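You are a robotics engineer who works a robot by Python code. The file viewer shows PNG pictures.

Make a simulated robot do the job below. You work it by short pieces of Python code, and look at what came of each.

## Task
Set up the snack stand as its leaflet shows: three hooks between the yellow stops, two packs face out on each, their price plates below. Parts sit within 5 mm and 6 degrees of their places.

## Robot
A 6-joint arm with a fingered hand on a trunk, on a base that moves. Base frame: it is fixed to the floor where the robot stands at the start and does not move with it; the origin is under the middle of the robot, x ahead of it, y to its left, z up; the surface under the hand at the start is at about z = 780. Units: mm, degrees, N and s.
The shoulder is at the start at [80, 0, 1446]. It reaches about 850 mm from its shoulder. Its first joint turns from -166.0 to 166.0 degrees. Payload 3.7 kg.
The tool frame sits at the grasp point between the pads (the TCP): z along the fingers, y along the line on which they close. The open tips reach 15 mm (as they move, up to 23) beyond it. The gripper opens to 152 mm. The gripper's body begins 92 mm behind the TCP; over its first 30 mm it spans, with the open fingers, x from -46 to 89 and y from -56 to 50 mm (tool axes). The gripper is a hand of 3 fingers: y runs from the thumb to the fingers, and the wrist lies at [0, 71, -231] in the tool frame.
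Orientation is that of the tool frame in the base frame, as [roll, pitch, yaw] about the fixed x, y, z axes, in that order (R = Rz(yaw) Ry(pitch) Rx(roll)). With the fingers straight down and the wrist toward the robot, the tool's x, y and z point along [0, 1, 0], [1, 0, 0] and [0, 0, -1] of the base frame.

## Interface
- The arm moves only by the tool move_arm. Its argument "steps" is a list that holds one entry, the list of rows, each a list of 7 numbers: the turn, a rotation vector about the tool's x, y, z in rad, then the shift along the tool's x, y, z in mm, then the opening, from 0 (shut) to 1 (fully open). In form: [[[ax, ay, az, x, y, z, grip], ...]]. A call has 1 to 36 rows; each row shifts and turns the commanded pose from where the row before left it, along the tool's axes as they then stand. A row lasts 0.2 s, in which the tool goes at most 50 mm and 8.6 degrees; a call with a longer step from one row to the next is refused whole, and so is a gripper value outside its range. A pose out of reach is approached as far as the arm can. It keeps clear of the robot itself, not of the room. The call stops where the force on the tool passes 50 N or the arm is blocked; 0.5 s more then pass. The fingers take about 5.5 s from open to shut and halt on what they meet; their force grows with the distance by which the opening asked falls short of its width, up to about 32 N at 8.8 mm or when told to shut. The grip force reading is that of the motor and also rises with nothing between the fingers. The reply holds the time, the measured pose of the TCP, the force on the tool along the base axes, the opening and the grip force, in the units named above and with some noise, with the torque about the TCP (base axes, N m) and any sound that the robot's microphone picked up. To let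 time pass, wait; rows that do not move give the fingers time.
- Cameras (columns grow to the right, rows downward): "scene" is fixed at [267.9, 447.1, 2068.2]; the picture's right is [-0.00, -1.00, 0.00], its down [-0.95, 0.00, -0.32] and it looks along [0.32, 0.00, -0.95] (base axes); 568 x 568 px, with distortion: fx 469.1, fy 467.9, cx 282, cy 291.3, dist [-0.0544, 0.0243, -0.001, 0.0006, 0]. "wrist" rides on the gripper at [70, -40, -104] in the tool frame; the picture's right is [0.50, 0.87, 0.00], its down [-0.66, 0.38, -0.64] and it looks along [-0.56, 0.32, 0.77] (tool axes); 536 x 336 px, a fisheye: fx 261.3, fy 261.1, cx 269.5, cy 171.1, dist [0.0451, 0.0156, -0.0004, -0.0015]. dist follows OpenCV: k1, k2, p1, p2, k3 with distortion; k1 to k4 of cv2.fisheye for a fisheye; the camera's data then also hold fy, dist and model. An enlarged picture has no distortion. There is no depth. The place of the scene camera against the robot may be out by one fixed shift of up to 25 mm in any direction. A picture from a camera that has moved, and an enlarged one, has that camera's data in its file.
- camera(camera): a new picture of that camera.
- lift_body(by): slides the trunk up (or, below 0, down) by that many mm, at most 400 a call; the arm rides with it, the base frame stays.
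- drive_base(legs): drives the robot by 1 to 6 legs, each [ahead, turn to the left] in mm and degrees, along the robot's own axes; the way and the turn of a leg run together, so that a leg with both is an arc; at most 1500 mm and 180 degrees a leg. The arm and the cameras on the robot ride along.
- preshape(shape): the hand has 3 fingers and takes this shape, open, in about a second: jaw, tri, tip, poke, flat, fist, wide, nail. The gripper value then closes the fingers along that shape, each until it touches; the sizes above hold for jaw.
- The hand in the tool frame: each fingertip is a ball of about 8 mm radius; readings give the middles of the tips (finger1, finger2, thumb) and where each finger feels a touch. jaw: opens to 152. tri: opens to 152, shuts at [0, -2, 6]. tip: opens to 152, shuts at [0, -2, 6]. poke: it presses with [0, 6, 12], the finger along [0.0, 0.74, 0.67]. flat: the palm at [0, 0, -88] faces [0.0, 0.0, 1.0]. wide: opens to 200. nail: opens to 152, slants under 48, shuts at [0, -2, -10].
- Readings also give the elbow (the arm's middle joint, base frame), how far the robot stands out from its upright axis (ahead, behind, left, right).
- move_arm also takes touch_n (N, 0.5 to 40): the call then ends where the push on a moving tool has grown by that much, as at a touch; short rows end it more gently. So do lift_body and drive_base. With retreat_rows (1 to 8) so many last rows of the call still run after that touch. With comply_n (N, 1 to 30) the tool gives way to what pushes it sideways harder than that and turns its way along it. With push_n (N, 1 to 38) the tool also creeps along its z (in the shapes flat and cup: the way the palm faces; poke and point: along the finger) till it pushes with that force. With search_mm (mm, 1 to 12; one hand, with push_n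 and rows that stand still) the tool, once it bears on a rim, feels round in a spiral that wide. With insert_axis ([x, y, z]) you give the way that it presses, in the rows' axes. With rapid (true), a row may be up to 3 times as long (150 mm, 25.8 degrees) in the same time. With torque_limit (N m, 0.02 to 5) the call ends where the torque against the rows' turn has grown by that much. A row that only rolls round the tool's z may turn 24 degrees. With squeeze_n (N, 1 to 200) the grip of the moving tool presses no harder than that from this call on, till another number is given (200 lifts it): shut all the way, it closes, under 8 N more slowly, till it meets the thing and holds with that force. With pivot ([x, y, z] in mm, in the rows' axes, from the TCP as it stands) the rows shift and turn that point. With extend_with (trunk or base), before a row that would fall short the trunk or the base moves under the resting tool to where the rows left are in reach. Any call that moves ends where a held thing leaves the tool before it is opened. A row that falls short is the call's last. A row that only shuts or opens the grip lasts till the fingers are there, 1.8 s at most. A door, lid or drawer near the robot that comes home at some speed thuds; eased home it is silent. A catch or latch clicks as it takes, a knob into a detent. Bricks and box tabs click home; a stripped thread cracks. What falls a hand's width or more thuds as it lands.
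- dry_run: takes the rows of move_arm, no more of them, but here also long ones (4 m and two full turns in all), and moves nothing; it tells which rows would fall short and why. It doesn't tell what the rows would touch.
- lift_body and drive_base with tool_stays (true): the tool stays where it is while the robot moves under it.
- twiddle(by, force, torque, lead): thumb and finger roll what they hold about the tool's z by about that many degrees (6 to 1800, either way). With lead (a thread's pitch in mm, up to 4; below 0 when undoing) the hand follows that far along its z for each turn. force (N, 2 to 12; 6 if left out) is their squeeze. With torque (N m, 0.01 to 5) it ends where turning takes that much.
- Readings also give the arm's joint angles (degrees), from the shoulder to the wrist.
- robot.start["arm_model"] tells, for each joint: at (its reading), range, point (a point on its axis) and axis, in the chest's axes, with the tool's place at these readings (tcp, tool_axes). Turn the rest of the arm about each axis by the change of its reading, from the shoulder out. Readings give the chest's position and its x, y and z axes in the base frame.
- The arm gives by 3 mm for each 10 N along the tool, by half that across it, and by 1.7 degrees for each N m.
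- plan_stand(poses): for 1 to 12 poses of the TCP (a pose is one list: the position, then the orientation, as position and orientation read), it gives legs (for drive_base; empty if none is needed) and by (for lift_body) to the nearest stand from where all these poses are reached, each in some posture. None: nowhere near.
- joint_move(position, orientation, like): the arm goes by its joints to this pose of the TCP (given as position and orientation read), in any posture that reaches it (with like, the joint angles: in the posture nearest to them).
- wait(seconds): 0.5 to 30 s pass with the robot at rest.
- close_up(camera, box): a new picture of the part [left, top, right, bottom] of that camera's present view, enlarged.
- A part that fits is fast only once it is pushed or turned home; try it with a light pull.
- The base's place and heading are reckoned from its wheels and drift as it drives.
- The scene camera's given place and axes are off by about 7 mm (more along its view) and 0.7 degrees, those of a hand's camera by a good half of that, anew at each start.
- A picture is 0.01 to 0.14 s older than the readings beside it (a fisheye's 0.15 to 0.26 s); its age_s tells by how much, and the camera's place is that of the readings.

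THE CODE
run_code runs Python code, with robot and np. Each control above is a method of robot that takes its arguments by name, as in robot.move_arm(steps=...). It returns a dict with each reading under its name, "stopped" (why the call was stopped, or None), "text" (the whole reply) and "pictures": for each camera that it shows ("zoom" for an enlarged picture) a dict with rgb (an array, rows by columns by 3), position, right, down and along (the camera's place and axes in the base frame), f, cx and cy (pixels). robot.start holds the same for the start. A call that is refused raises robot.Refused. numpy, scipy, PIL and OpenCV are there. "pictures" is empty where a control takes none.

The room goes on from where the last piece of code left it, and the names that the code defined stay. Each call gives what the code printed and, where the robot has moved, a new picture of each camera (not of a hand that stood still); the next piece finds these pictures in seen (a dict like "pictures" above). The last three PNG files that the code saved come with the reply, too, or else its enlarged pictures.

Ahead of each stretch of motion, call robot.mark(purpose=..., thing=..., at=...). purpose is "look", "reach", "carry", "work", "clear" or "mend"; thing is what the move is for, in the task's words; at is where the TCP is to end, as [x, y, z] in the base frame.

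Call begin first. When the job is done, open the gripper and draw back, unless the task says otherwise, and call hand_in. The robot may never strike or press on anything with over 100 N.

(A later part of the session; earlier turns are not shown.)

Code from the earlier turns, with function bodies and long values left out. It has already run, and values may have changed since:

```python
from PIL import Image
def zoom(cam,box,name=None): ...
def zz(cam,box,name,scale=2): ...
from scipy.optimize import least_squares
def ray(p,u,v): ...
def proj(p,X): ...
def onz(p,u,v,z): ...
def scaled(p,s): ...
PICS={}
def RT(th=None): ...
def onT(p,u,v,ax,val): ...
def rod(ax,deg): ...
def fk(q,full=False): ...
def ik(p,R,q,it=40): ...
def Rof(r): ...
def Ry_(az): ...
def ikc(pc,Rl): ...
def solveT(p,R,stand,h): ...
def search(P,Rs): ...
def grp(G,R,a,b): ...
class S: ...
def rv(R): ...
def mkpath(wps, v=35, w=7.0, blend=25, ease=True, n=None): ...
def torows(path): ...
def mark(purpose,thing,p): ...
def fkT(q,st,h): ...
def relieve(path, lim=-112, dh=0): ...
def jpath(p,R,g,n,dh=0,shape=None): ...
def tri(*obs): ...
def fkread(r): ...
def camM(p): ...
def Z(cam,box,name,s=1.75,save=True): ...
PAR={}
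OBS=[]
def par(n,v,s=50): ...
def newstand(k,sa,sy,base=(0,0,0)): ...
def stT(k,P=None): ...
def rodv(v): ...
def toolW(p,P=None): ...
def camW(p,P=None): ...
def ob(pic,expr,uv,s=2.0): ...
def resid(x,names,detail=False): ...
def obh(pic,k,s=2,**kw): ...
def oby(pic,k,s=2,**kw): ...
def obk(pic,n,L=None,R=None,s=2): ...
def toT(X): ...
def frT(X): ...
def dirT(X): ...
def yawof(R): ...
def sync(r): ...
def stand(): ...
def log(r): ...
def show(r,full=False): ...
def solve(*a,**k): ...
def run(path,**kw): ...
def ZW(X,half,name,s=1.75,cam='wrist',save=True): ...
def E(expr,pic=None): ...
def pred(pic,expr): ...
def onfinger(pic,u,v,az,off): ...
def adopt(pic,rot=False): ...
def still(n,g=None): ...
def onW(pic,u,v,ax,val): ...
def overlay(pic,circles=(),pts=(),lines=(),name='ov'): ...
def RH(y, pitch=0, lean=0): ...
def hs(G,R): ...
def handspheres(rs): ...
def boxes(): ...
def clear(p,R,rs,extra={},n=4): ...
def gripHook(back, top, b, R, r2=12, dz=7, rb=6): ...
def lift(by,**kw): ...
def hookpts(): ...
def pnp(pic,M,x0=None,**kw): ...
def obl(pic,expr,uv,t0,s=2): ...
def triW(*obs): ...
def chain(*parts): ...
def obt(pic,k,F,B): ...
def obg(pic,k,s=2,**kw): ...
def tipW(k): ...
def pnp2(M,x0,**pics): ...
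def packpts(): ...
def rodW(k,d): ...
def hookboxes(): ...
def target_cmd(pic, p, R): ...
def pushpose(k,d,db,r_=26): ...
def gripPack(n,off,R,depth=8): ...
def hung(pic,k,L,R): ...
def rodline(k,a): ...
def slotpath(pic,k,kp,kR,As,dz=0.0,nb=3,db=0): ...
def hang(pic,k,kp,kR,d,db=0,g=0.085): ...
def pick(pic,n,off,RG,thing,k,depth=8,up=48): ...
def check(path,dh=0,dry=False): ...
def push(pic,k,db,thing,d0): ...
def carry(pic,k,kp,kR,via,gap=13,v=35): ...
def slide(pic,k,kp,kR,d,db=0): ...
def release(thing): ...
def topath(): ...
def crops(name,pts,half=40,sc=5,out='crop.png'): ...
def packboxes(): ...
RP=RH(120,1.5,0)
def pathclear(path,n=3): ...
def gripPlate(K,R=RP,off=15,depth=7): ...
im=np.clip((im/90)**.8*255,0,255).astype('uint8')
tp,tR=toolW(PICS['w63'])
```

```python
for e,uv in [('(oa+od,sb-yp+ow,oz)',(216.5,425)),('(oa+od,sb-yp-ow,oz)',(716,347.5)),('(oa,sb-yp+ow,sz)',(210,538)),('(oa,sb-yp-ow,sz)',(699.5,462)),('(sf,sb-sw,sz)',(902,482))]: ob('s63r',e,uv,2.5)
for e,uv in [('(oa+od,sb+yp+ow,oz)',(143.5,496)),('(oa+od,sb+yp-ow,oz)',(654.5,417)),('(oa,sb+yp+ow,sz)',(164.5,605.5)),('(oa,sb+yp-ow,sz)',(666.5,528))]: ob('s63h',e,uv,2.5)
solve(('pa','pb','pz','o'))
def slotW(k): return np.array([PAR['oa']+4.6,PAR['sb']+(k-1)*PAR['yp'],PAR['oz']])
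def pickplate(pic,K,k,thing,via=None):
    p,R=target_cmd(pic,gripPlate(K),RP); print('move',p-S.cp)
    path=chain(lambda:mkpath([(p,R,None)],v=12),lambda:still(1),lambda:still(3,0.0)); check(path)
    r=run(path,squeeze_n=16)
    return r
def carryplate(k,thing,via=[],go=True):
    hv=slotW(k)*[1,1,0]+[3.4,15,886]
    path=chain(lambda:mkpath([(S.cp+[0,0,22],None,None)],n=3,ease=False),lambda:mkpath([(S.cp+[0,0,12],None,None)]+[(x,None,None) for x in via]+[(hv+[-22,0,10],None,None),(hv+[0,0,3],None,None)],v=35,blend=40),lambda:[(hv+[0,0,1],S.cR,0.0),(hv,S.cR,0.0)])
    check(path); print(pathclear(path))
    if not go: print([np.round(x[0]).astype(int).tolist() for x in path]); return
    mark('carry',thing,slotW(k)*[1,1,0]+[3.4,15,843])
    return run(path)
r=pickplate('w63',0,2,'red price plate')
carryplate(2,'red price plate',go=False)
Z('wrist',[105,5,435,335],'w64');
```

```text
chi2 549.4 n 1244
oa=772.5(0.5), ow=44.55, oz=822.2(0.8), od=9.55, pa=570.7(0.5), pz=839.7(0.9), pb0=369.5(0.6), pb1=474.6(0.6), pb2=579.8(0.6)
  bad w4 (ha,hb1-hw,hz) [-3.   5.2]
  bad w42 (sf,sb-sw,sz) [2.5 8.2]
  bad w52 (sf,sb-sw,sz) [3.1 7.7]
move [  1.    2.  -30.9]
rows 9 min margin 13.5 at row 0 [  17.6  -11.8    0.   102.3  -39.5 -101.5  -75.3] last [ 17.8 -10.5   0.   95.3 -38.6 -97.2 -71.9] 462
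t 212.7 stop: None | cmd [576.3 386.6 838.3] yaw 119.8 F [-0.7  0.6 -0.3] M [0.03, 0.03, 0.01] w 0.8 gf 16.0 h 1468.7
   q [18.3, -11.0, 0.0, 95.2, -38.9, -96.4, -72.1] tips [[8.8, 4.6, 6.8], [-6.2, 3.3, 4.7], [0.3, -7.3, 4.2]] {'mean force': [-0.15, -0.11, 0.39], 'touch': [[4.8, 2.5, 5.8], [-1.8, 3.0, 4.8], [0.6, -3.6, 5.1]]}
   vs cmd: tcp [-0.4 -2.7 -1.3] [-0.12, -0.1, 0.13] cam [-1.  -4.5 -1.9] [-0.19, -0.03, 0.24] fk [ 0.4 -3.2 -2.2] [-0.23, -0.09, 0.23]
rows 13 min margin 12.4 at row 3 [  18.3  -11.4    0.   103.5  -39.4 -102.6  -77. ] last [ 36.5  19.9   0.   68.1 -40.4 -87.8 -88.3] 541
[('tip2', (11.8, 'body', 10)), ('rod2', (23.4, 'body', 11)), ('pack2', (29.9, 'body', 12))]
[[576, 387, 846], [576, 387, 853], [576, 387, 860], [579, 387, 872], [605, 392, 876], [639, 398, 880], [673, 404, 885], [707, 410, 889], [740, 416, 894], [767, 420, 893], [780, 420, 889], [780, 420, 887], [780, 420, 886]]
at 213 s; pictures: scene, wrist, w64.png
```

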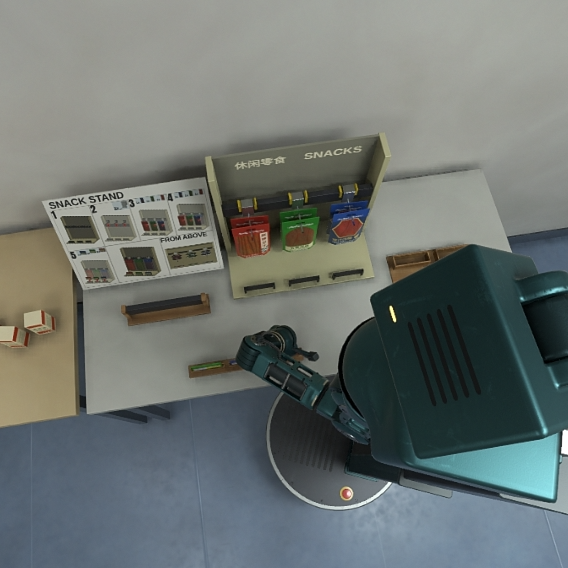

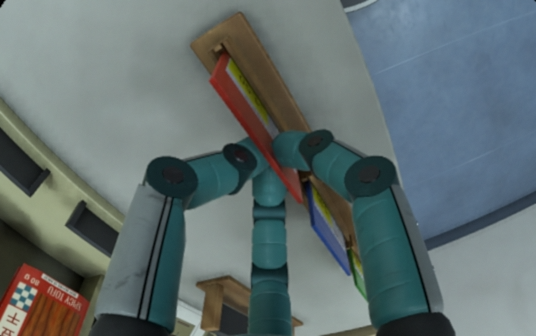

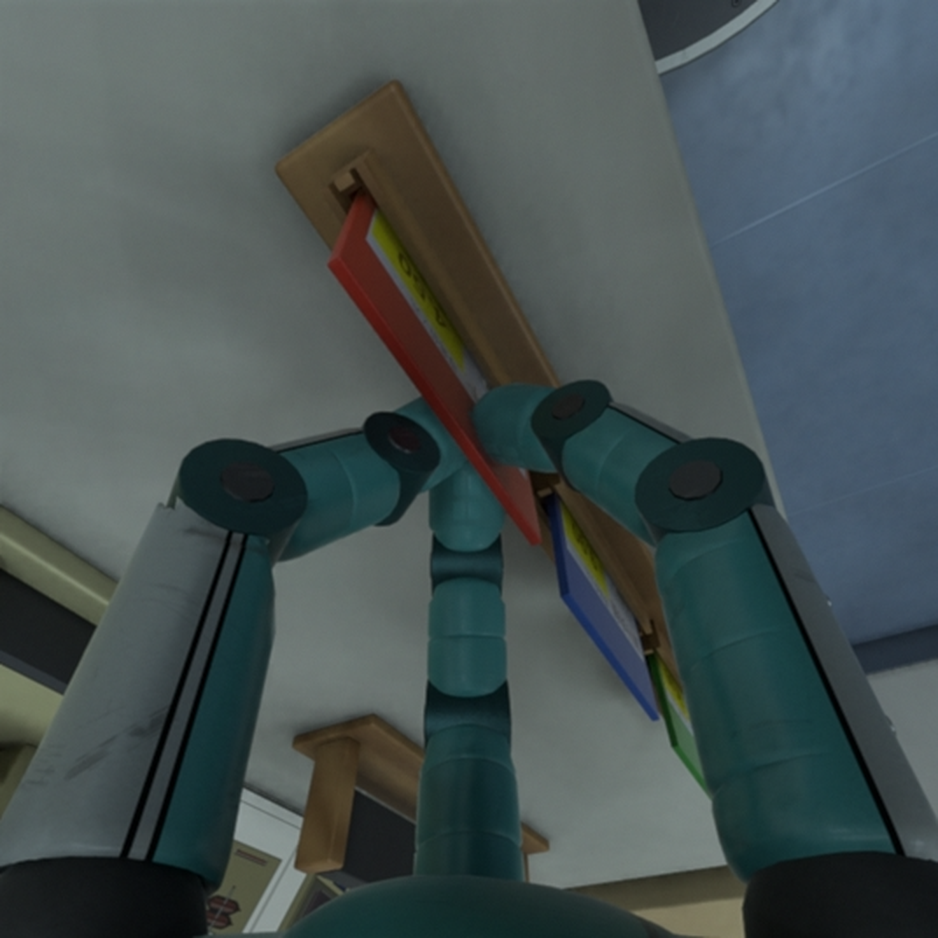

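```python
def carryplate(k,thing,via=[],go=True,bias=(0,0,0)):
    hv=slotW(k)*[1,1,0]+[3.4,15,886]+np.array(bias)
    path=chain(lambda:mkpath([(S.cp+[0,0,22],None,None)],n=3,ease=False),lambda:mkpath([(S.cp+[0,0,12],None,None)]+[(x,None,None) for x in via]+[(hv+[-22,0,10],None,None),(hv+[0,0,3],None,None)],v=35,blend=40),lambda:[(hv+[0,0,1],S.cR,0.0),(hv,S.cR,0.0)])
    check(path); print(pathclear(path))
    if not go: print([np.round(x[0]).astype(int).tolist() for x in path]); return
    mark('carry',thing,slotW(k)*[1,1,0]+[3.4,15,843])
    return run(path)
r=carryplate(2,'red price plate',bias=(0,1,1))
Z('scene',[235,262,295,312],'s65'); Z('wrist',[105,5,435,335],'w65'); Z('wrist',[180,10,300,130],'w65z');
```

```text
rows 13 min margin 12.4 at row 3 [  18.3  -11.4    0.   103.5  -39.4 -102.6  -77. ] last [ 36.3  20.    0.   68.2 -40.4 -88.  -88.3] 541
[('tip2', (12.1, 'body', 10)), ('rod2', (23.6, 'body', 12)), ('pack2', (30.0, 'body', 12))]
t 215.6 stop: None | cmd [780.5 420.6 887. ] yaw 119.8 F [ 0.1  0.4 -0.8] M [0.02, -0.04, -0.01] w 0.8 gf 15.8 h 1468.7
   q [36.4, 19.8, 0.0, 68.5, -40.7, -87.8, -88.5] tips [[8.8, 4.6, 6.8], [-6.2, 3.3, 4.7], [0.3, -7.3, 4.2]] {'touch': [[4.4, 3.4, 5.9], [-1.3, 3.0, 5.8], [0.7, -3.4, 5.9]]}
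   vs cmd: tcp [-0.2 -1.9 -0.7] [-0.12, -0.1, 0.13] cam [-0.3 -2.1 -1.4] [-0.08, -0.22, 0.23] fk [ 0.2 -1.4  0. ] [-0.15, -0.18, 0.22]
at 216 s; pictures: scene, wrist, s65.png, w65.png, w65z.png
```

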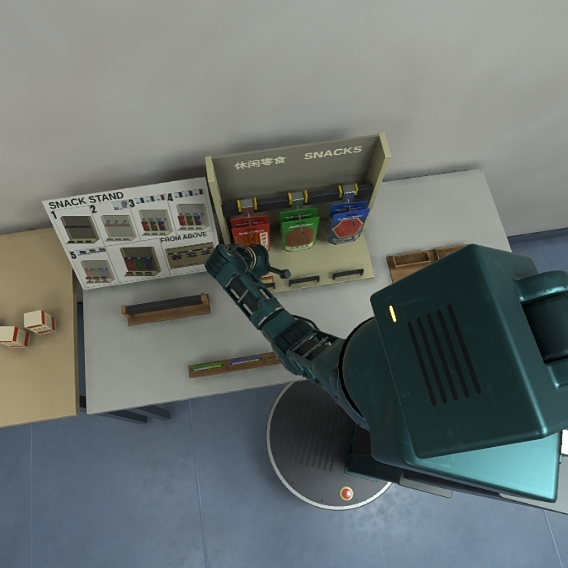

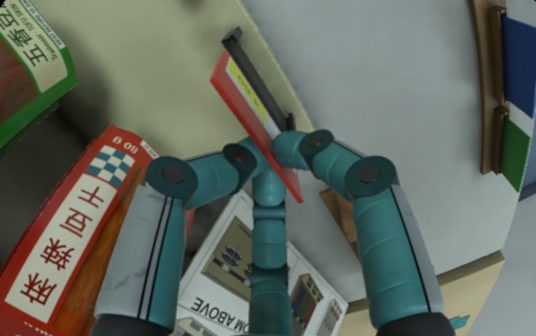

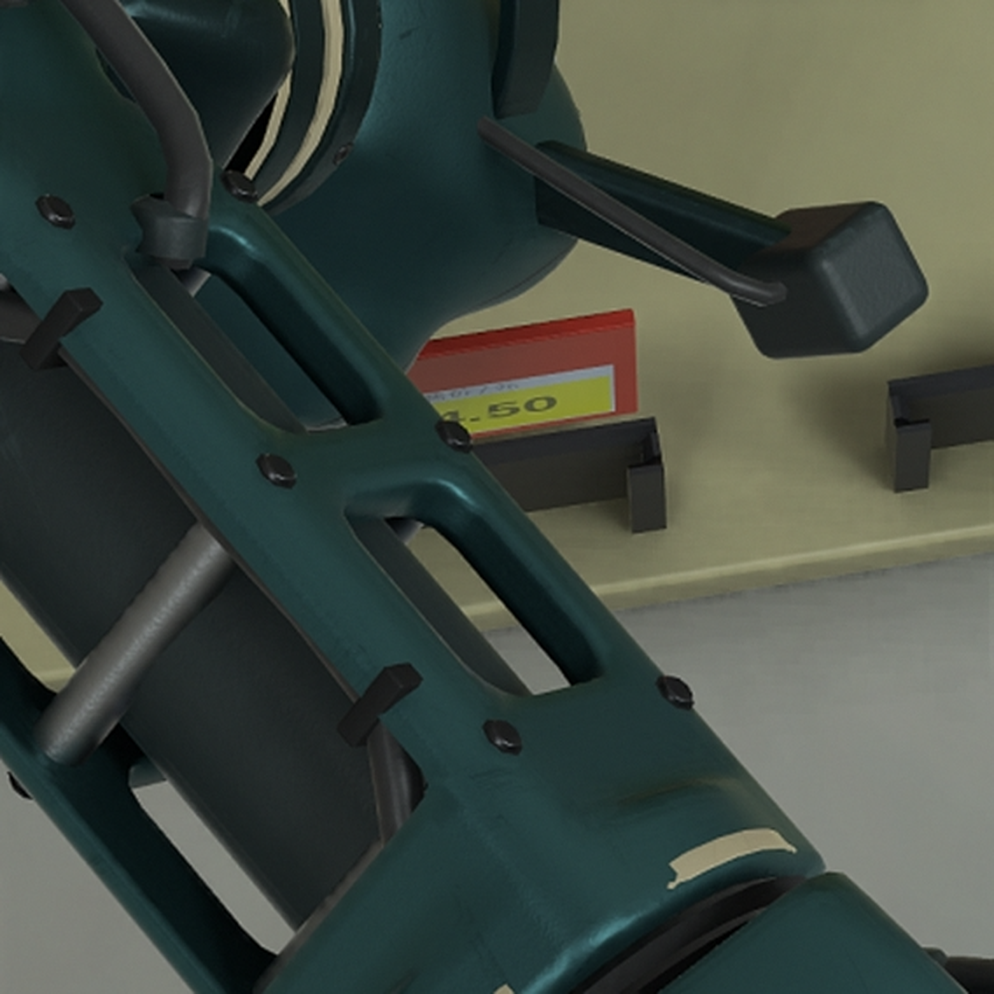

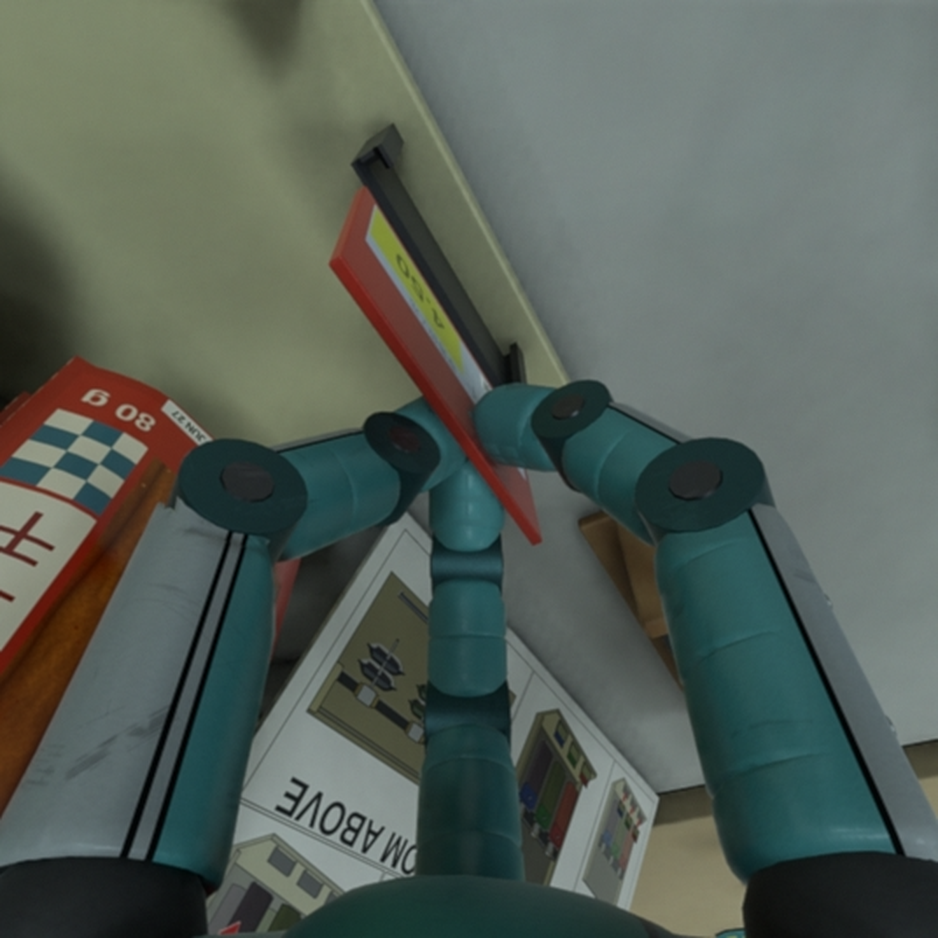

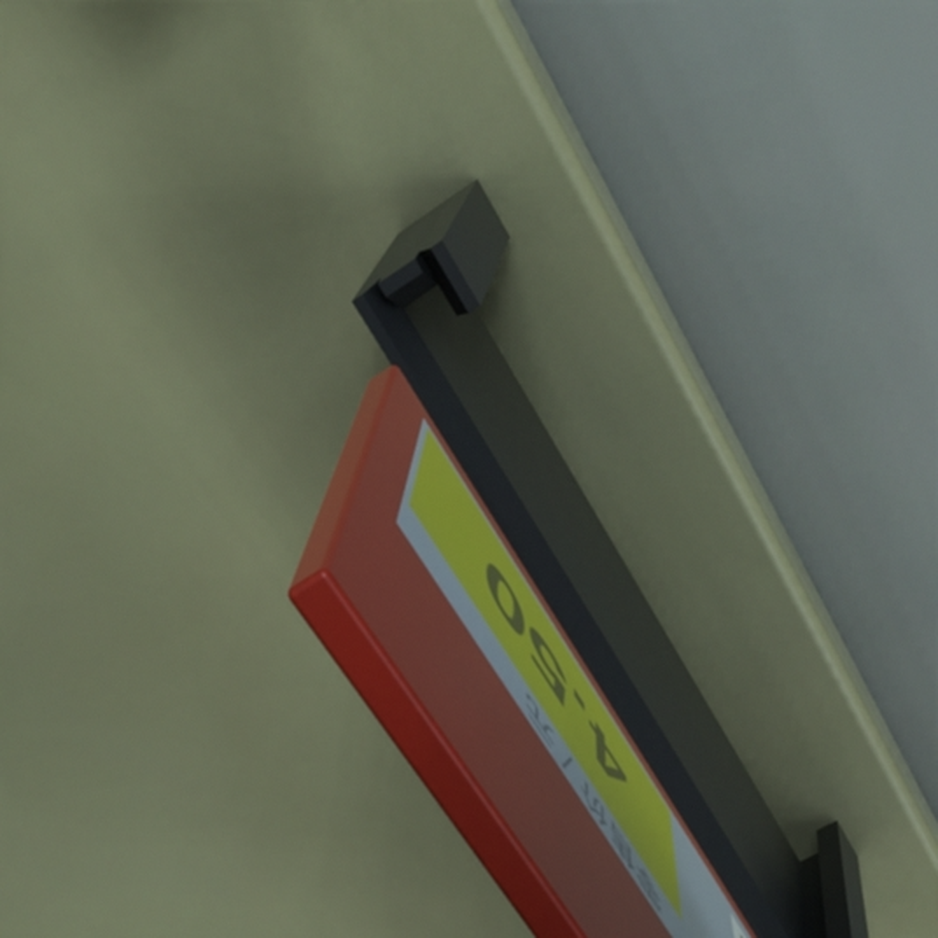

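```python
Z('wrist',[270,170,330,230],'w65t')
for e,uv in [('(oa+od,sb+yp-ow,oz)',(352,301)),('(oa,sb+yp-ow,oz)',(441,243)),('(oa,sb+yp-ow,sz)',(478,179)),('(oa,sb+yp+ow,sz)',(858,856)),('(oa,sb+yp+ow-5.9,sz)',(837,821)),('(oa,sb+yp-ow+5.9,sz)',(511,236))]:
    print(e,pred('w65z',e),uv); ob('w65z',e,uv,2.5)
for e,uv in [('(oa+od,sb+yp-ow,oz)',(654.5,417)),('(oa,sb+yp-ow,sz)',(666.5,528))]: ob('s65',e,uv,2)
solve(('o','sz','sb'))
for e in ['(oa+od,sb+yp-ow,oz)','(oa,sb+yp-ow,oz)','(oa,sb+yp-ow,sz)','(oa,sb+yp+ow,sz)']: print(e,pred('w65z',e))
for uv in [(364,293),(429,250),(378,283),(417,259)]: print(uv,onW('w65z',*uv,1,PAR['sb']+PAR['yp']-PAR['ow']),onW('w65z',*uv,2,PAR['oz']))
print('back wall foot',onW('w65z',800,860,2,PAR['sz']),onW('w65z',478,312,2,PAR['sz']))
im=PICS['w65z']['rgb'].astype(float); im=np.clip((im/130)**.7*255,0,255).astype('uint8'); PICS['_b']={'rgb':im}
crops('_b',[(410,280),(385,375),(308,585)],half=70,sc=3)
```

```text
(oa+od,sb+yp-ow,oz) [357.6 295. ] (352, 301)
(oa,sb+yp-ow,oz) [445.3 235.2] (441, 243)
(oa,sb+yp-ow,sz) [481.2 172.4] (478, 179)
(oa,sb+yp+ow,sz) [863.5 856.5] (858, 856)
(oa,sb+yp+ow-5.9,sz) [843.7 821. ] (837, 821)
(oa,sb+yp-ow+5.9,sz) [513.3 229.9] (511, 236)
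chi2 552.9 n 1260
sb=274.5(0.5), sz=791.2(0.8), sback=968.8(0.8), oa=772.5(0.5), ow=44.50, oz=822.2(0.8), od=9.57
  bad w4 (ha,hb1-hw,hz) [-3.   5.2]
  bad w42 (sf,sb-sw,sz) [2.4 8. ]
  bad w52 (sf,sb-sw,sz) [3.1 7.5]
(oa+od,sb+yp-ow,oz) [353.6 301.5]
(oa,sb+yp-ow,oz) [440.8 242.2]
(oa,sb+yp-ow,sz) [477.3 178.4]
(oa,sb+yp+ow,sz) [858.1 857.1]
(364, 293) [781.1 360.1 821.3] [780.9 360.1 822.2]
(429, 250) [773.8 360.1 822.1] [773.8 360.1 822.2]
(378, 283) [779.6 360.1 820.9] [779.3 360.  822.2]
(417, 259) [775.  360.1 822.7] [775.1 360.2 822.2]
back wall foot [779.4 445.8 791.2] [779.5 370.4 791.2]
at 216 s; pictures: w65t.png, crop.png
```

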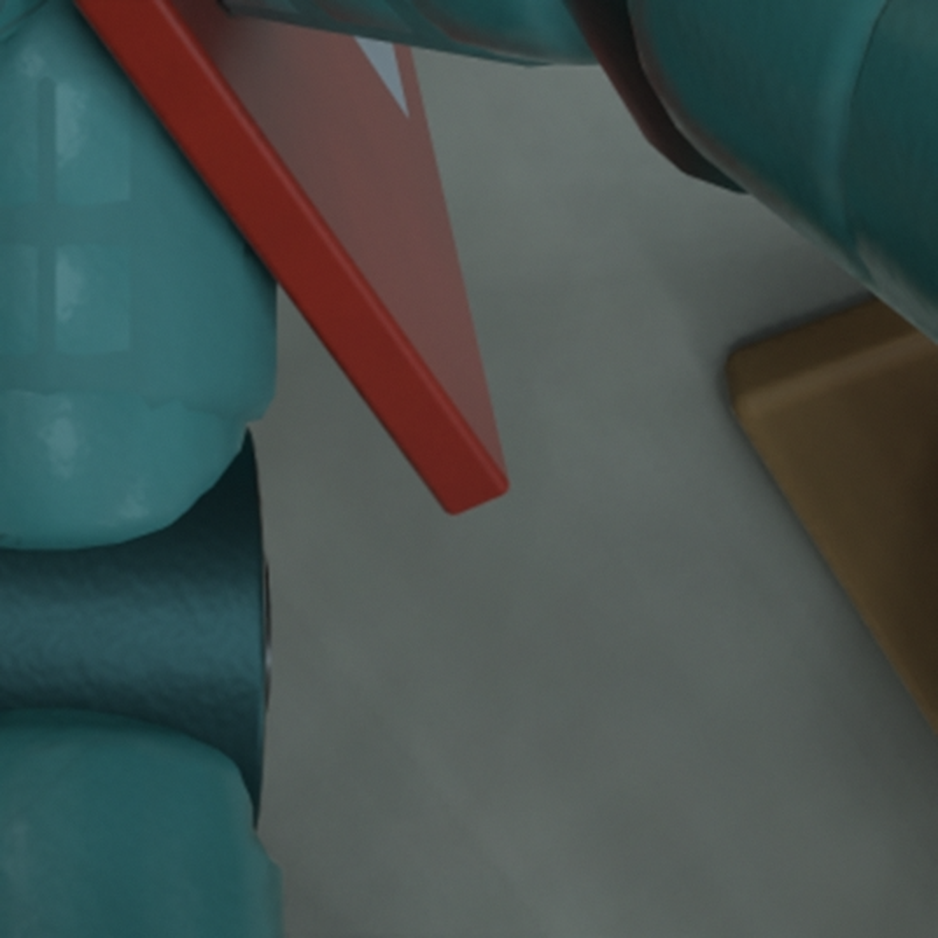

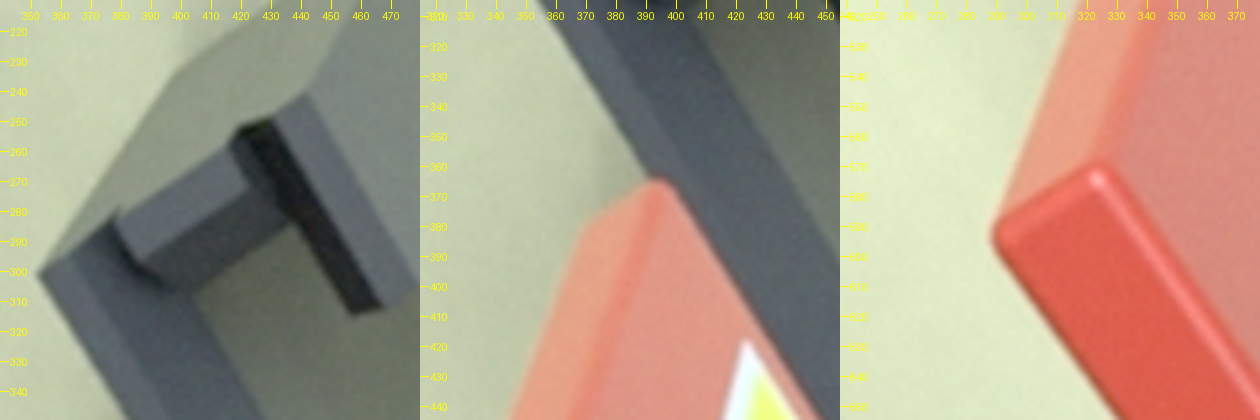

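```python
def slotW(k): return np.array([PAR['oa']+PAR['od']/2,PAR['sb']+(k-1)*PAR['yp'],PAR['oz']])
def platepts(H,w=40.95,t=2.8): return {v+s+f:(a*t/2,b*w,z) for v,z in (('T',0),('B',-H)) for s,b in (('L',1),('R',-1)) for f,a in (('f',-1),('b',1))}
def fitplate(x0,H=None,**pics):
    C={k:camW(PICS[k]) for k in pics}
    def f(x):
        M=platepts(x[6],x[7],x[8]); o=[]
        for k,d in pics.items():
            X=x[:3]+np.array([M[n] for n in d],float)@rodv(x[3:6]).T
            sg=1.5 if PICS[k]['cam']=='scene' else max(1,PICS[k]['f']/1200)
            o.append((proj(C[k],X)-np.array(list(d.values()),float)).ravel()/sg)
        o.append([(x[6]-(H or 53))/(0.1 if H else 5),(x[7]-40.95)/0.15,(x[8]-2.8)/.2])
        return np.concatenate(o)
    res=least_squares(f,np.r_[x0,0,0,0,53,41,2.8]); sd=np.sqrt(np.diag(np.linalg.inv(res.jac.T@res.jac))); x=res.x
    print('top',x[:3],'rot',x[3:6],'H,w,t',np.round(x[6:],2).tolist(),'sd',sd,'res',res.fun.round(1).tolist())
    R=rodv(x[3:6]); print('bottom R/M/L',[x[:3]+R@[0,s*41,-x[6]] for s in (-1,0,1)])
    return x[:3],R,x[6]
pp,pR,PH=fitplate(S.cp+[-4,-15,0],w65z=dict(TRb=(286,592),TRf=(326,567),BRf=(396.5,360),BRb=(369.5,380)),w65t=dict(TLf=(511,490),TLb=(451,518)),s65=dict(TRb=(634,309),BRf=(637,412.5)))
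print('slot',slotW(2),'tool',toolW(PICS['w65'])[0])
```

```text
top [774.5 404.8 891.9] rot [-0.3 -4.1 -0.1] H,w,t [51.8, 40.88, 2.81] sd [0.1 0.2 0.3 0.2 0.3 0.1 1.2 0.1 0.1] res [0.4, -0.3, -0.3, -0.3, 0.3, 0.3, -0.4, -0.5, 0.4, 0.4, -0.3, -0.2, -1.8, -0.7, 0.2, -0.3, -0.2, -0.5, 0.0]
bottom R/M/L [array([778.2, 363.6, 840.4]), array([778.2, 404.6, 840.2]), array([778.3, 445.6, 840.1])]
slot [777.3 404.6 822.2] tool [779.4 418.2 886.3]
at 216 s; pictures: none, as the robot has not moved
```

```python
def platepose(pic,k,pp,pR,H,zb,pitch=-1.5,da=0.3,db=0):
    # commanded pose that puts the plate's lower edge over slot k at height zb
    tp,tR=toolW(PICS[pic]); bT=tR.T@(pp+pR@[0,0,-H]-tp); R=rodv([0,pitch,0])@pR.T@tR
    b=slotW(k)*[1,1,0]+[da,db,zb]; return target_cmd(pic,b-R@bT,R),(b-R@bT,R)
for zb in (824,810,791):
    (p,R),(pt_,Rt)=platepose('w65',2,pp,pR,PH,zb,-2,.4); print(p,np.round(Rt[:,2],3).tolist(),clear(pt_,Rt,(7,7,7),packboxes(),2))
(p,R),_=platepose('w65',2,pp,pR,PH,825,-2,.4)
r=run(mkpath([(p,R,None)],v=7))
Z('wrist',[270,170,330,230],'w66t');Z('scene',[235,262,295,312],'s66'); Z('wrist',[180,10,300,130],'w66z');
```

```text
[781.6 420.5 870.7] [-0.016, 0.004, -1.0] [('tip2', (7.3, 'body')), ('rod2', (19.0, 'body'))]
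[781.6 420.5 856.7] [-0.016, 0.004, -1.0] [('tip2', (10.2, 'wrist')), ('rod2', (21.8, 'wrist'))]
[781.6 420.5 837.7] [-0.016, 0.004, -1.0] [('tip2', (14.9, 'wrist')), ('rod2', (25.3, 'wrist'))]
t 216.7 stop: None | cmd [781.6 420.5 871.7] yaw 119.9 F [-0.6  0.2  0. ] M [-0.02, 0.01, 0.01] w 0.8 gf 15.7 h 1468.7
   q [37.2, 21.9, 0.0, 62.0, -39.7, -85.1, -87.2] tips [[8.8, 4.6, 6.8], [-6.2, 3.3, 4.7], [0.3, -7.3, 4.2]] {'touch': [[4.4, 2.8, 5.8], [-1.5, 2.5, 6.1], [1.0, -3.4, 5.1]]}
   vs cmd: tcp [-0.1 -2.3  0.1] [-0.17, -0.32, 0.16] cam [-0.6 -2.1 -0.4] [-0.05, -0.35, 0.05] fk [ 0.5 -1.8 -0.4] [-0.16, -0.38, 0.03]
at 217 s; pictures: scene, wrist, w66t.png, s66.png, w66z.png
```

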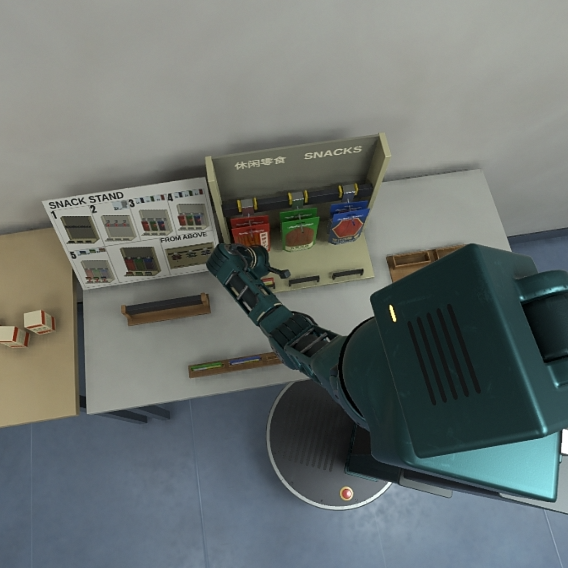

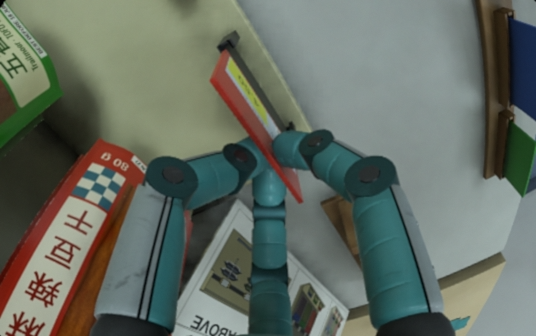

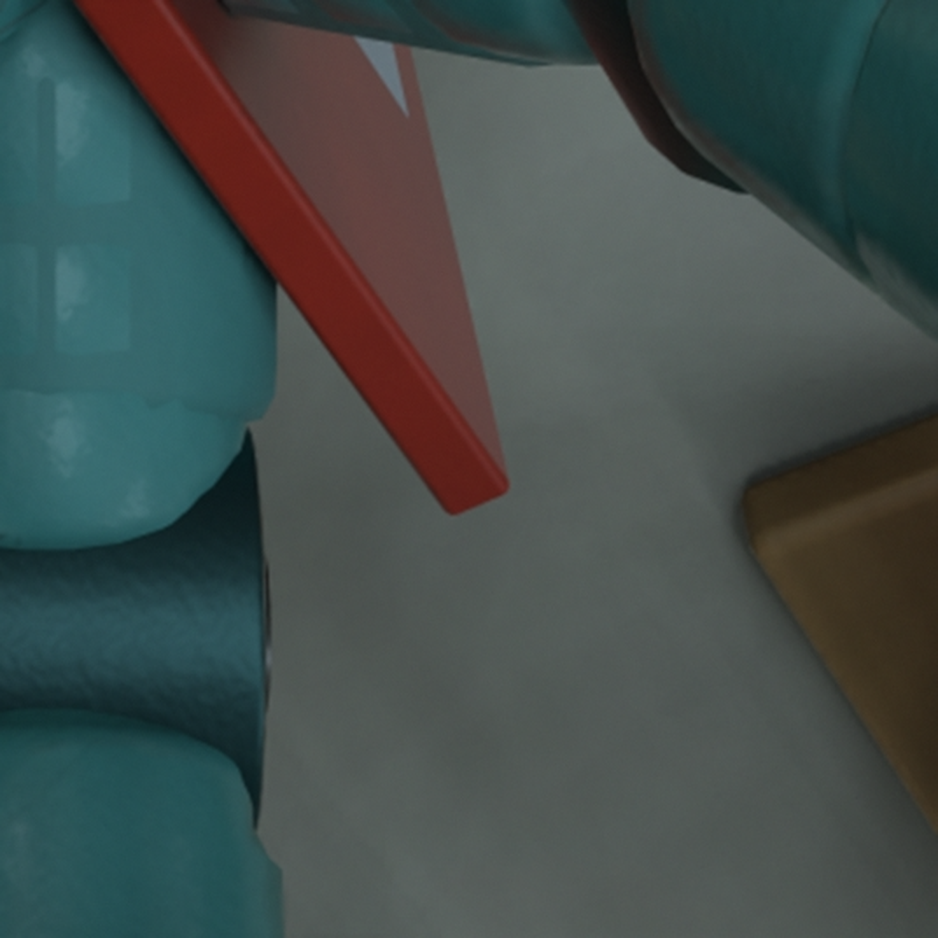

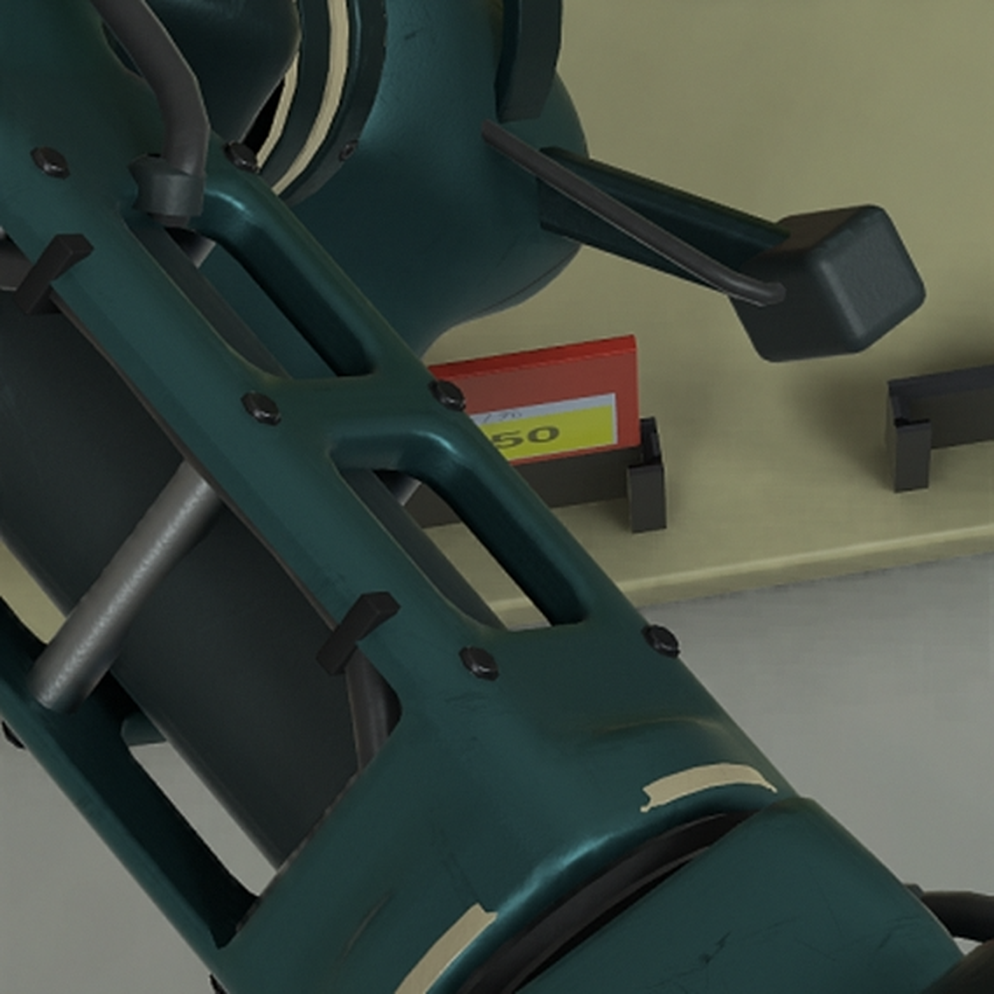

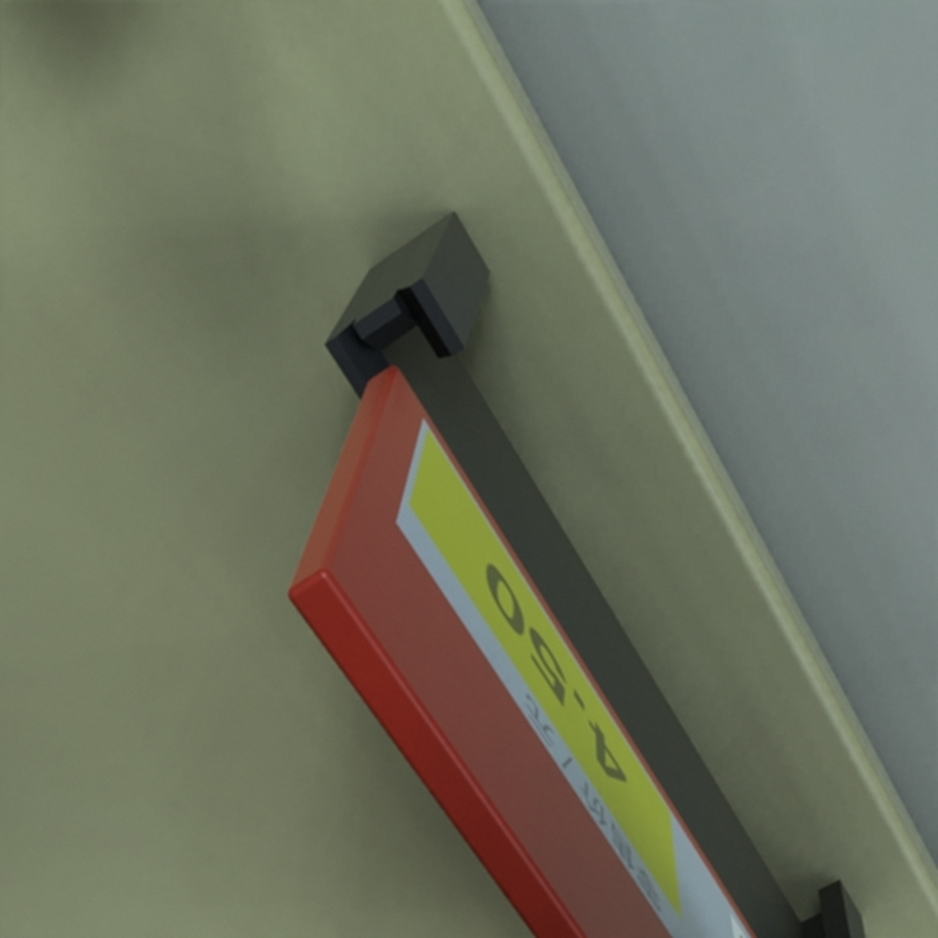

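```python
def obh(pic,k,s=2.5,**kw):
    c='sb+(%d)*yp'%(k-1); EX=dict(tb='(oa+od,%s-ow,oz)',tf='(oa,%s-ow,oz)',bf='(oa,%s-ow,sz)',bi='(oa,%s-ow+5.9,sz)',Lb='(oa,%s+ow,sz)',Li='(oa,%s+ow-5.9,sz)')
    for n,uv in kw.items(): ob(pic,EX[n]%c,uv,s)
obh('w66z',2,tb=(325,345),tf=(423,279),bf=(455,211),bi=(491,272),Li=(839,880),Lb=(861,914))
solve(('o','sz','sb'))
pp,pR,PH=fitplate(S.cp+[-4,-15,0],w66z=dict(TRb=(286,592),TRf=(326,567),BRf=(396.5,360),BRb=(369.5,380)),w66t=dict(TLf=(511,490),TLb=(451,518)),s66=dict(TRb=(635,335),BRf=(640.5,445.5)))
print('slot',slotW(2),'tool',toolW(PICS['w66z'])[0])
```

```text
chi2 556.3 n 1272
sb=274.6(0.5), sz=791.1(0.8), sback=968.8(0.7), oa=772.5(0.5), ow=44.49, oz=822.1(0.8), od=9.64
  bad w4 (ha,hb1-hw,hz) [-3.   5.2]
  bad w42 (sf,sb-sw,sz) [2.4 8. ]
  bad w52 (sf,sb-sw,sz) [3.1 7.5]
top [776.7 404.6 876.9] rot [ 0.1 -2.5 -0.1] H,w,t [53.37, 40.92, 2.81] sd [0.1 0.2 0.3 0.1 0.3 0.1 1.1 0.1 0.1] res [0.9, -0.5, 0.1, -0.5, 0.5, -0.1, 0.0, -1.1, 0.3, 0.3, -0.2, -0.2, -1.7, -4.1, -1.9, -2.3, 0.1, -0.2, 0.0]
bottom R/M/L [array([778.9, 363.8, 823.5]), array([779. , 404.8, 823.6]), array([779.1, 445.8, 823.7])]
slot [777.3 404.7 822.1] tool [781.3 418.  871.5]
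at 217 s; pictures: none, as the robot has not moved
```

```python
p0=S.cp.copy()
path=[(p0+[-0.8,0,-1],S.cR,0.0),(p0+[-1.1,0,-4],S.cR,0.0)]+[(p0+[-1.1,0,-z],S.cR,0.0) for z in (8,13,18,23,27,30,32,33.5,35,36,37)]
check(path)
r=run(path,touch_n=4); print(S.mp-p0)
Z('wrist',[270,170,330,230],'w67t');Z('scene',[235,262,295,312],'s67'); Z('wrist',[180,10,300,130],'w67z');
```

```text
rows 13 min margin 13.9 at row 12 [ 37.1  24.9   0.   48.6 -40.3 -77.5 -80.6] last [ 37.1  24.9   0.   48.6 -40.3 -77.5 -80.6] 579
t 219.7 stop: stopped in row 12: the force on the tool changed by as much as was asked; the commanded pose now lies on the row's line, as far along as the tool got | cmd [780.5 420.5 834.7] yaw 119.9 F [-0.6 -0.4  0.7] M [-0.02, 0.02, 0.0] w 0.9 gf 16.2 h 1468.7
   q [37.1, 24.5, 0.0, 50.1, -40.5, -78.0, -81.2] tips [[8.8, 4.6, 6.8], [-6.2, 3.3, 4.7], [0.3, -7.3, 4.2]] {'touch': [[4.9, 2.9, 5.6], [-1.9, 3.2, 5.5], [1.0, -3.2, 4.7]], 'stopped in row 12': "the force on the tool changed by as much as was asked; the commanded pose now lies on the row's line, as far along as the tool got"}
   vs cmd: tcp [ 0.9 -2.5  4.3] [-0.17, -0.32, 0.16] cam [ 0.1 -0.9  4.5] [0.01, -0.53, 0.08] fk [ 1.  -1.   3.5] [-0.1, -0.31, 0.14]
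time_s: 219.7
position: [704.1, 537.9, 839.0]
orientation: [179.5, -0.6, -139.6]
force: [-0.5, -0.5, 0.7]
wrist_torque: [-0.02, 0.02, 0.0]
grip_width: 0.9
grasp_force: 16.2
shape: jaw
fingertips: [[8.8, 4.6, 6.8], [-6.2, 3.3, 4.7], [0.3, -7.3, 4.2]]
touch: [[4.9, 2.9, 5.6], [-1.9, 3.2, 5.5], [1.0, -3.2, 4.7]]
joint angles: [37.1, 24.5, 0.0, 50.1, -40.5, -78.0, -81.2]
elbow: [472.0, 437.6, 1171.3]
joints allow a turn about the tool's z of: [30.0, -70.0]
trunk travel left (down, up): [-829.0, 11.0]
robot x, y, heading: [318.7, 246.6, 76.4]
stands out: [469.0, 268.0, 304.0, 361.0]
chest position: [320.9, 251.0, 1468.7]
chest axes: [[0.2335, 0.9723, 0.0001], [-0.9723, 0.2335, 0.0], [-0.0001, -0.0001, 1.0]]
stopped in row 12: the force on the tool changed by as much as was asked; the commanded pose now lies on the row's line, as far along as the tool got
[ -0.5  -1.5 -32.9]
at 220 s; pictures: scene, wrist, w67t.png, s67.png, w67z.png
```

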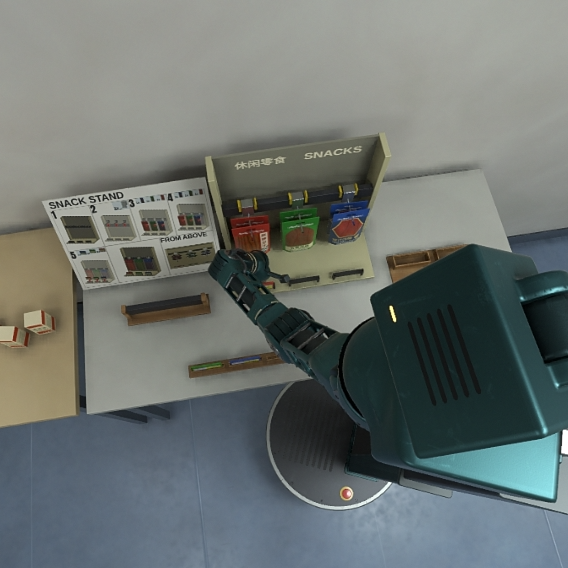

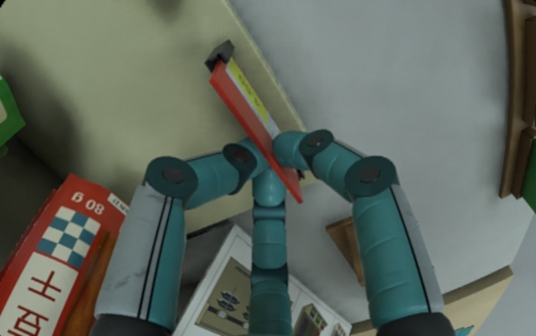

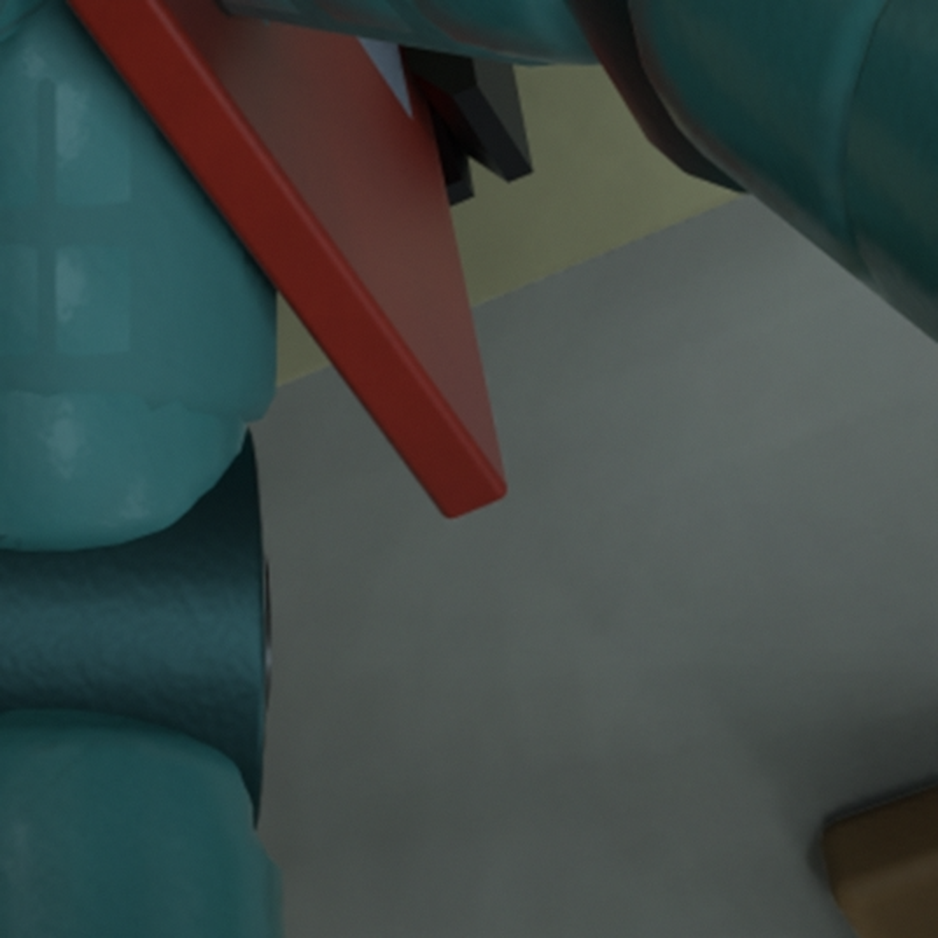

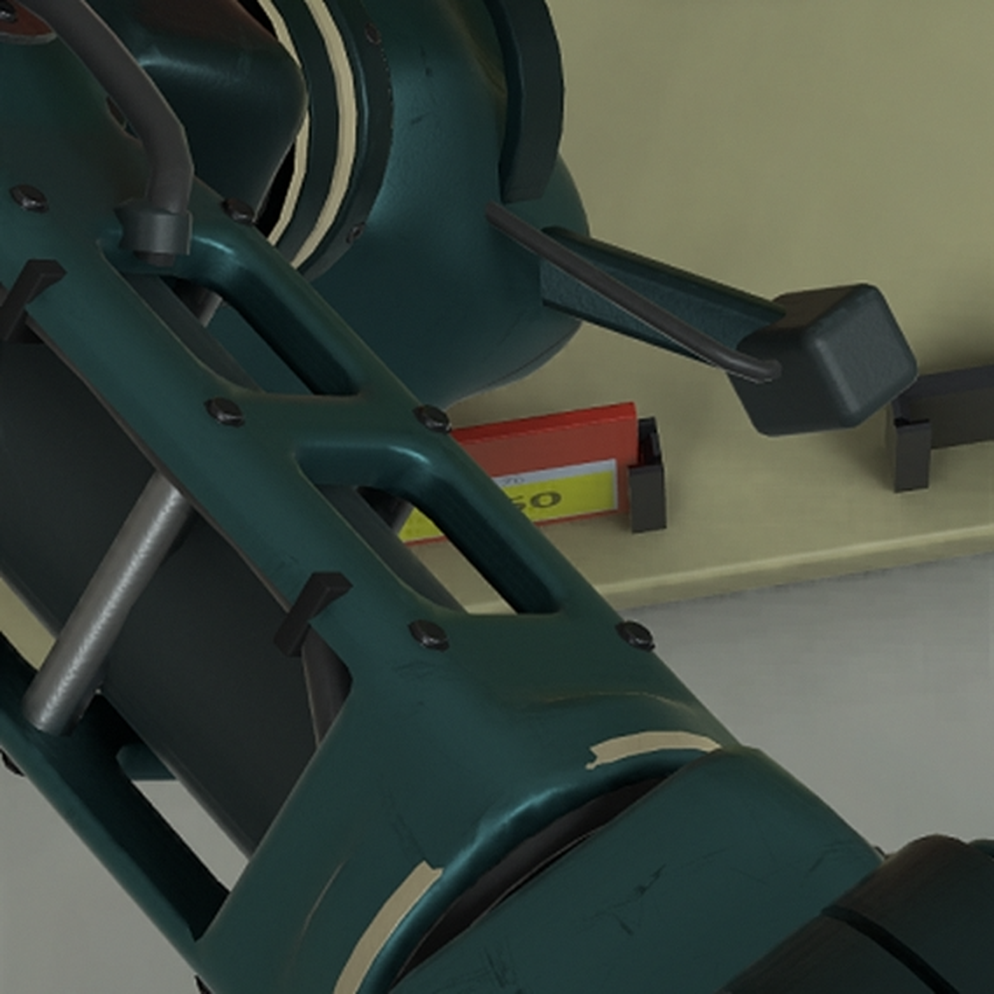

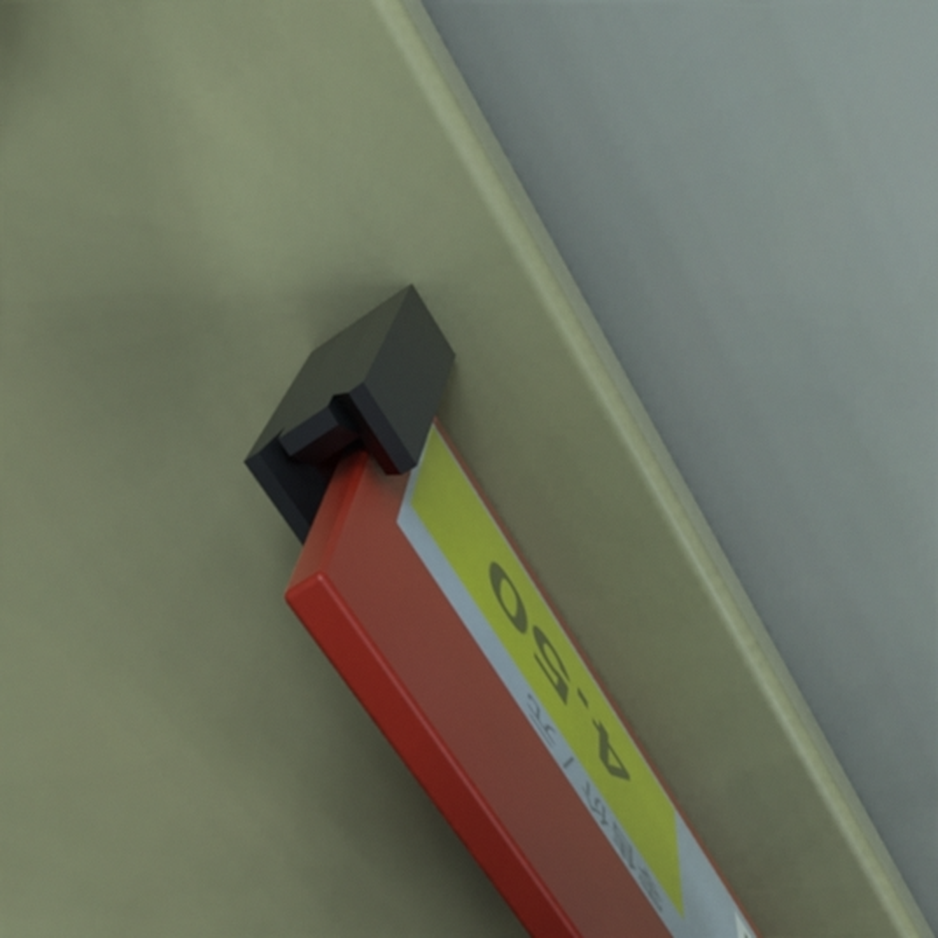

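```python
S.cp=np.array([p0[0]-1.1,p0[1],S.mp[2]])
def nextplate(thing,K,thing2,bias=(1,2,0)):
    gp=gripPlate(K,depth=5)+np.array(bias)
    p1=chain(lambda:still(2,0.083),lambda:mkpath([(S.cp+[-1,0,27],None,None)],v=12))
    check(p1); print(pathclear(p1))
    keep=(S.cp,S.cR,S.g); S.cp,S.cR,S.g=p1[-1]
    try:
        p2=mkpath([(S.cp+[-30,4,10],None,0.12),(gp+[18,-5,38],RP,0.2),(gp+[0,0,28],RP,0.2)],v=35,blend=40); check(p2); print(pathclear(p2))
    finally: S.cp,S.cR,S.g=keep
    mark('clear',thing,p1[-1][0]); r=run(p1)
    if r['stopped']: return r
    mark('reach',thing2,gp); return run(p2)
RP=RH(120,2.5,0)
def gripPlate(K,off=15,depth=5): return E('(pa+pt/2+3.6,pb%d+%f,pz-%f)'%(K,off,depth))-RP[:,2]*5.8
r=nextplate('red price plate',1,'blue price plate')
Z('scene',[235,262,295,312],'s68'); Z('wrist',[105,5,435,335],'w68');
```

```text
rows 6 min margin 15.2 at row 0 [ 37.   24.5   0.   50.3 -40.1 -78.4 -81.4] last [ 37.   22.1   0.   60.5 -39.4 -84.5 -86.4] 558
[('tip2', (9.2, 'body', 5)), ('rod2', (20.2, 'body', 5)), ('pack2', (25.4, 'body', 0))]
rows 8 min margin 5.4 at row 7 [   4.1    2.4    0.    88.3  -37.5 -109.6  -64.1] last [   4.1    2.4    0.    88.3  -37.5 -109.6  -64.1] 485
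[('tip2', (21.3, 'body', 0)), ('rod2', (33.0, 'body', 0)), ('pack2', (39.8, 'body', 0))]
t 221.8 stop: None | cmd [779.5 420.5 865.9] yaw 119.9 F [0.8 0.2 0.1] M [0.0, 0.0, 0.04] w 11.7 gf 0.0 h 1468.7
   q [37.0, 22.1, 0.0, 60.2, -39.8, -83.9, -86.0] tips [[12.5, 7.3, 7.7], [-12.9, 7.2, 5.7], [-0.1, -14.8, 6.9]] {}
   vs cmd: tcp [-0.2 -0.6 -1.7] [-0.17, -0.32, 0.16] cam [-1.1 -0.9 -1.6] [-0.04, -0.47, 0.08] fk [ 1.5 -0.8 -1.1] [-0.12, -0.46, 0.08]
t 223.8 stop: None | cmd [576.4 491.7 868.5] yaw 120.0 F [ 0.8  0.7 -1. ] M [-0.01, 0.02, 0.03] w 29.8 gf 0.1 h 1468.7
   q [3.8, 2.1, 0.0, 87.8, -37.7, -109.1, -63.2] tips [[19.6, 12.2, 7.3], [-20.9, 12.0, 5.8], [-0.3, -24.8, 6.0]] {}
   vs cmd: tcp [-1.4 -3.9 -3.2] [-0.27, -0.43, 0.04] cam [-2.7 -3.  -2.6] [-0.15, -0.43, -0.21] fk [-0.7 -1.9 -3.3] [-0.14, -0.44, -0.06]
at 224 s; pictures: scene, wrist, s68.png, w68.png
```

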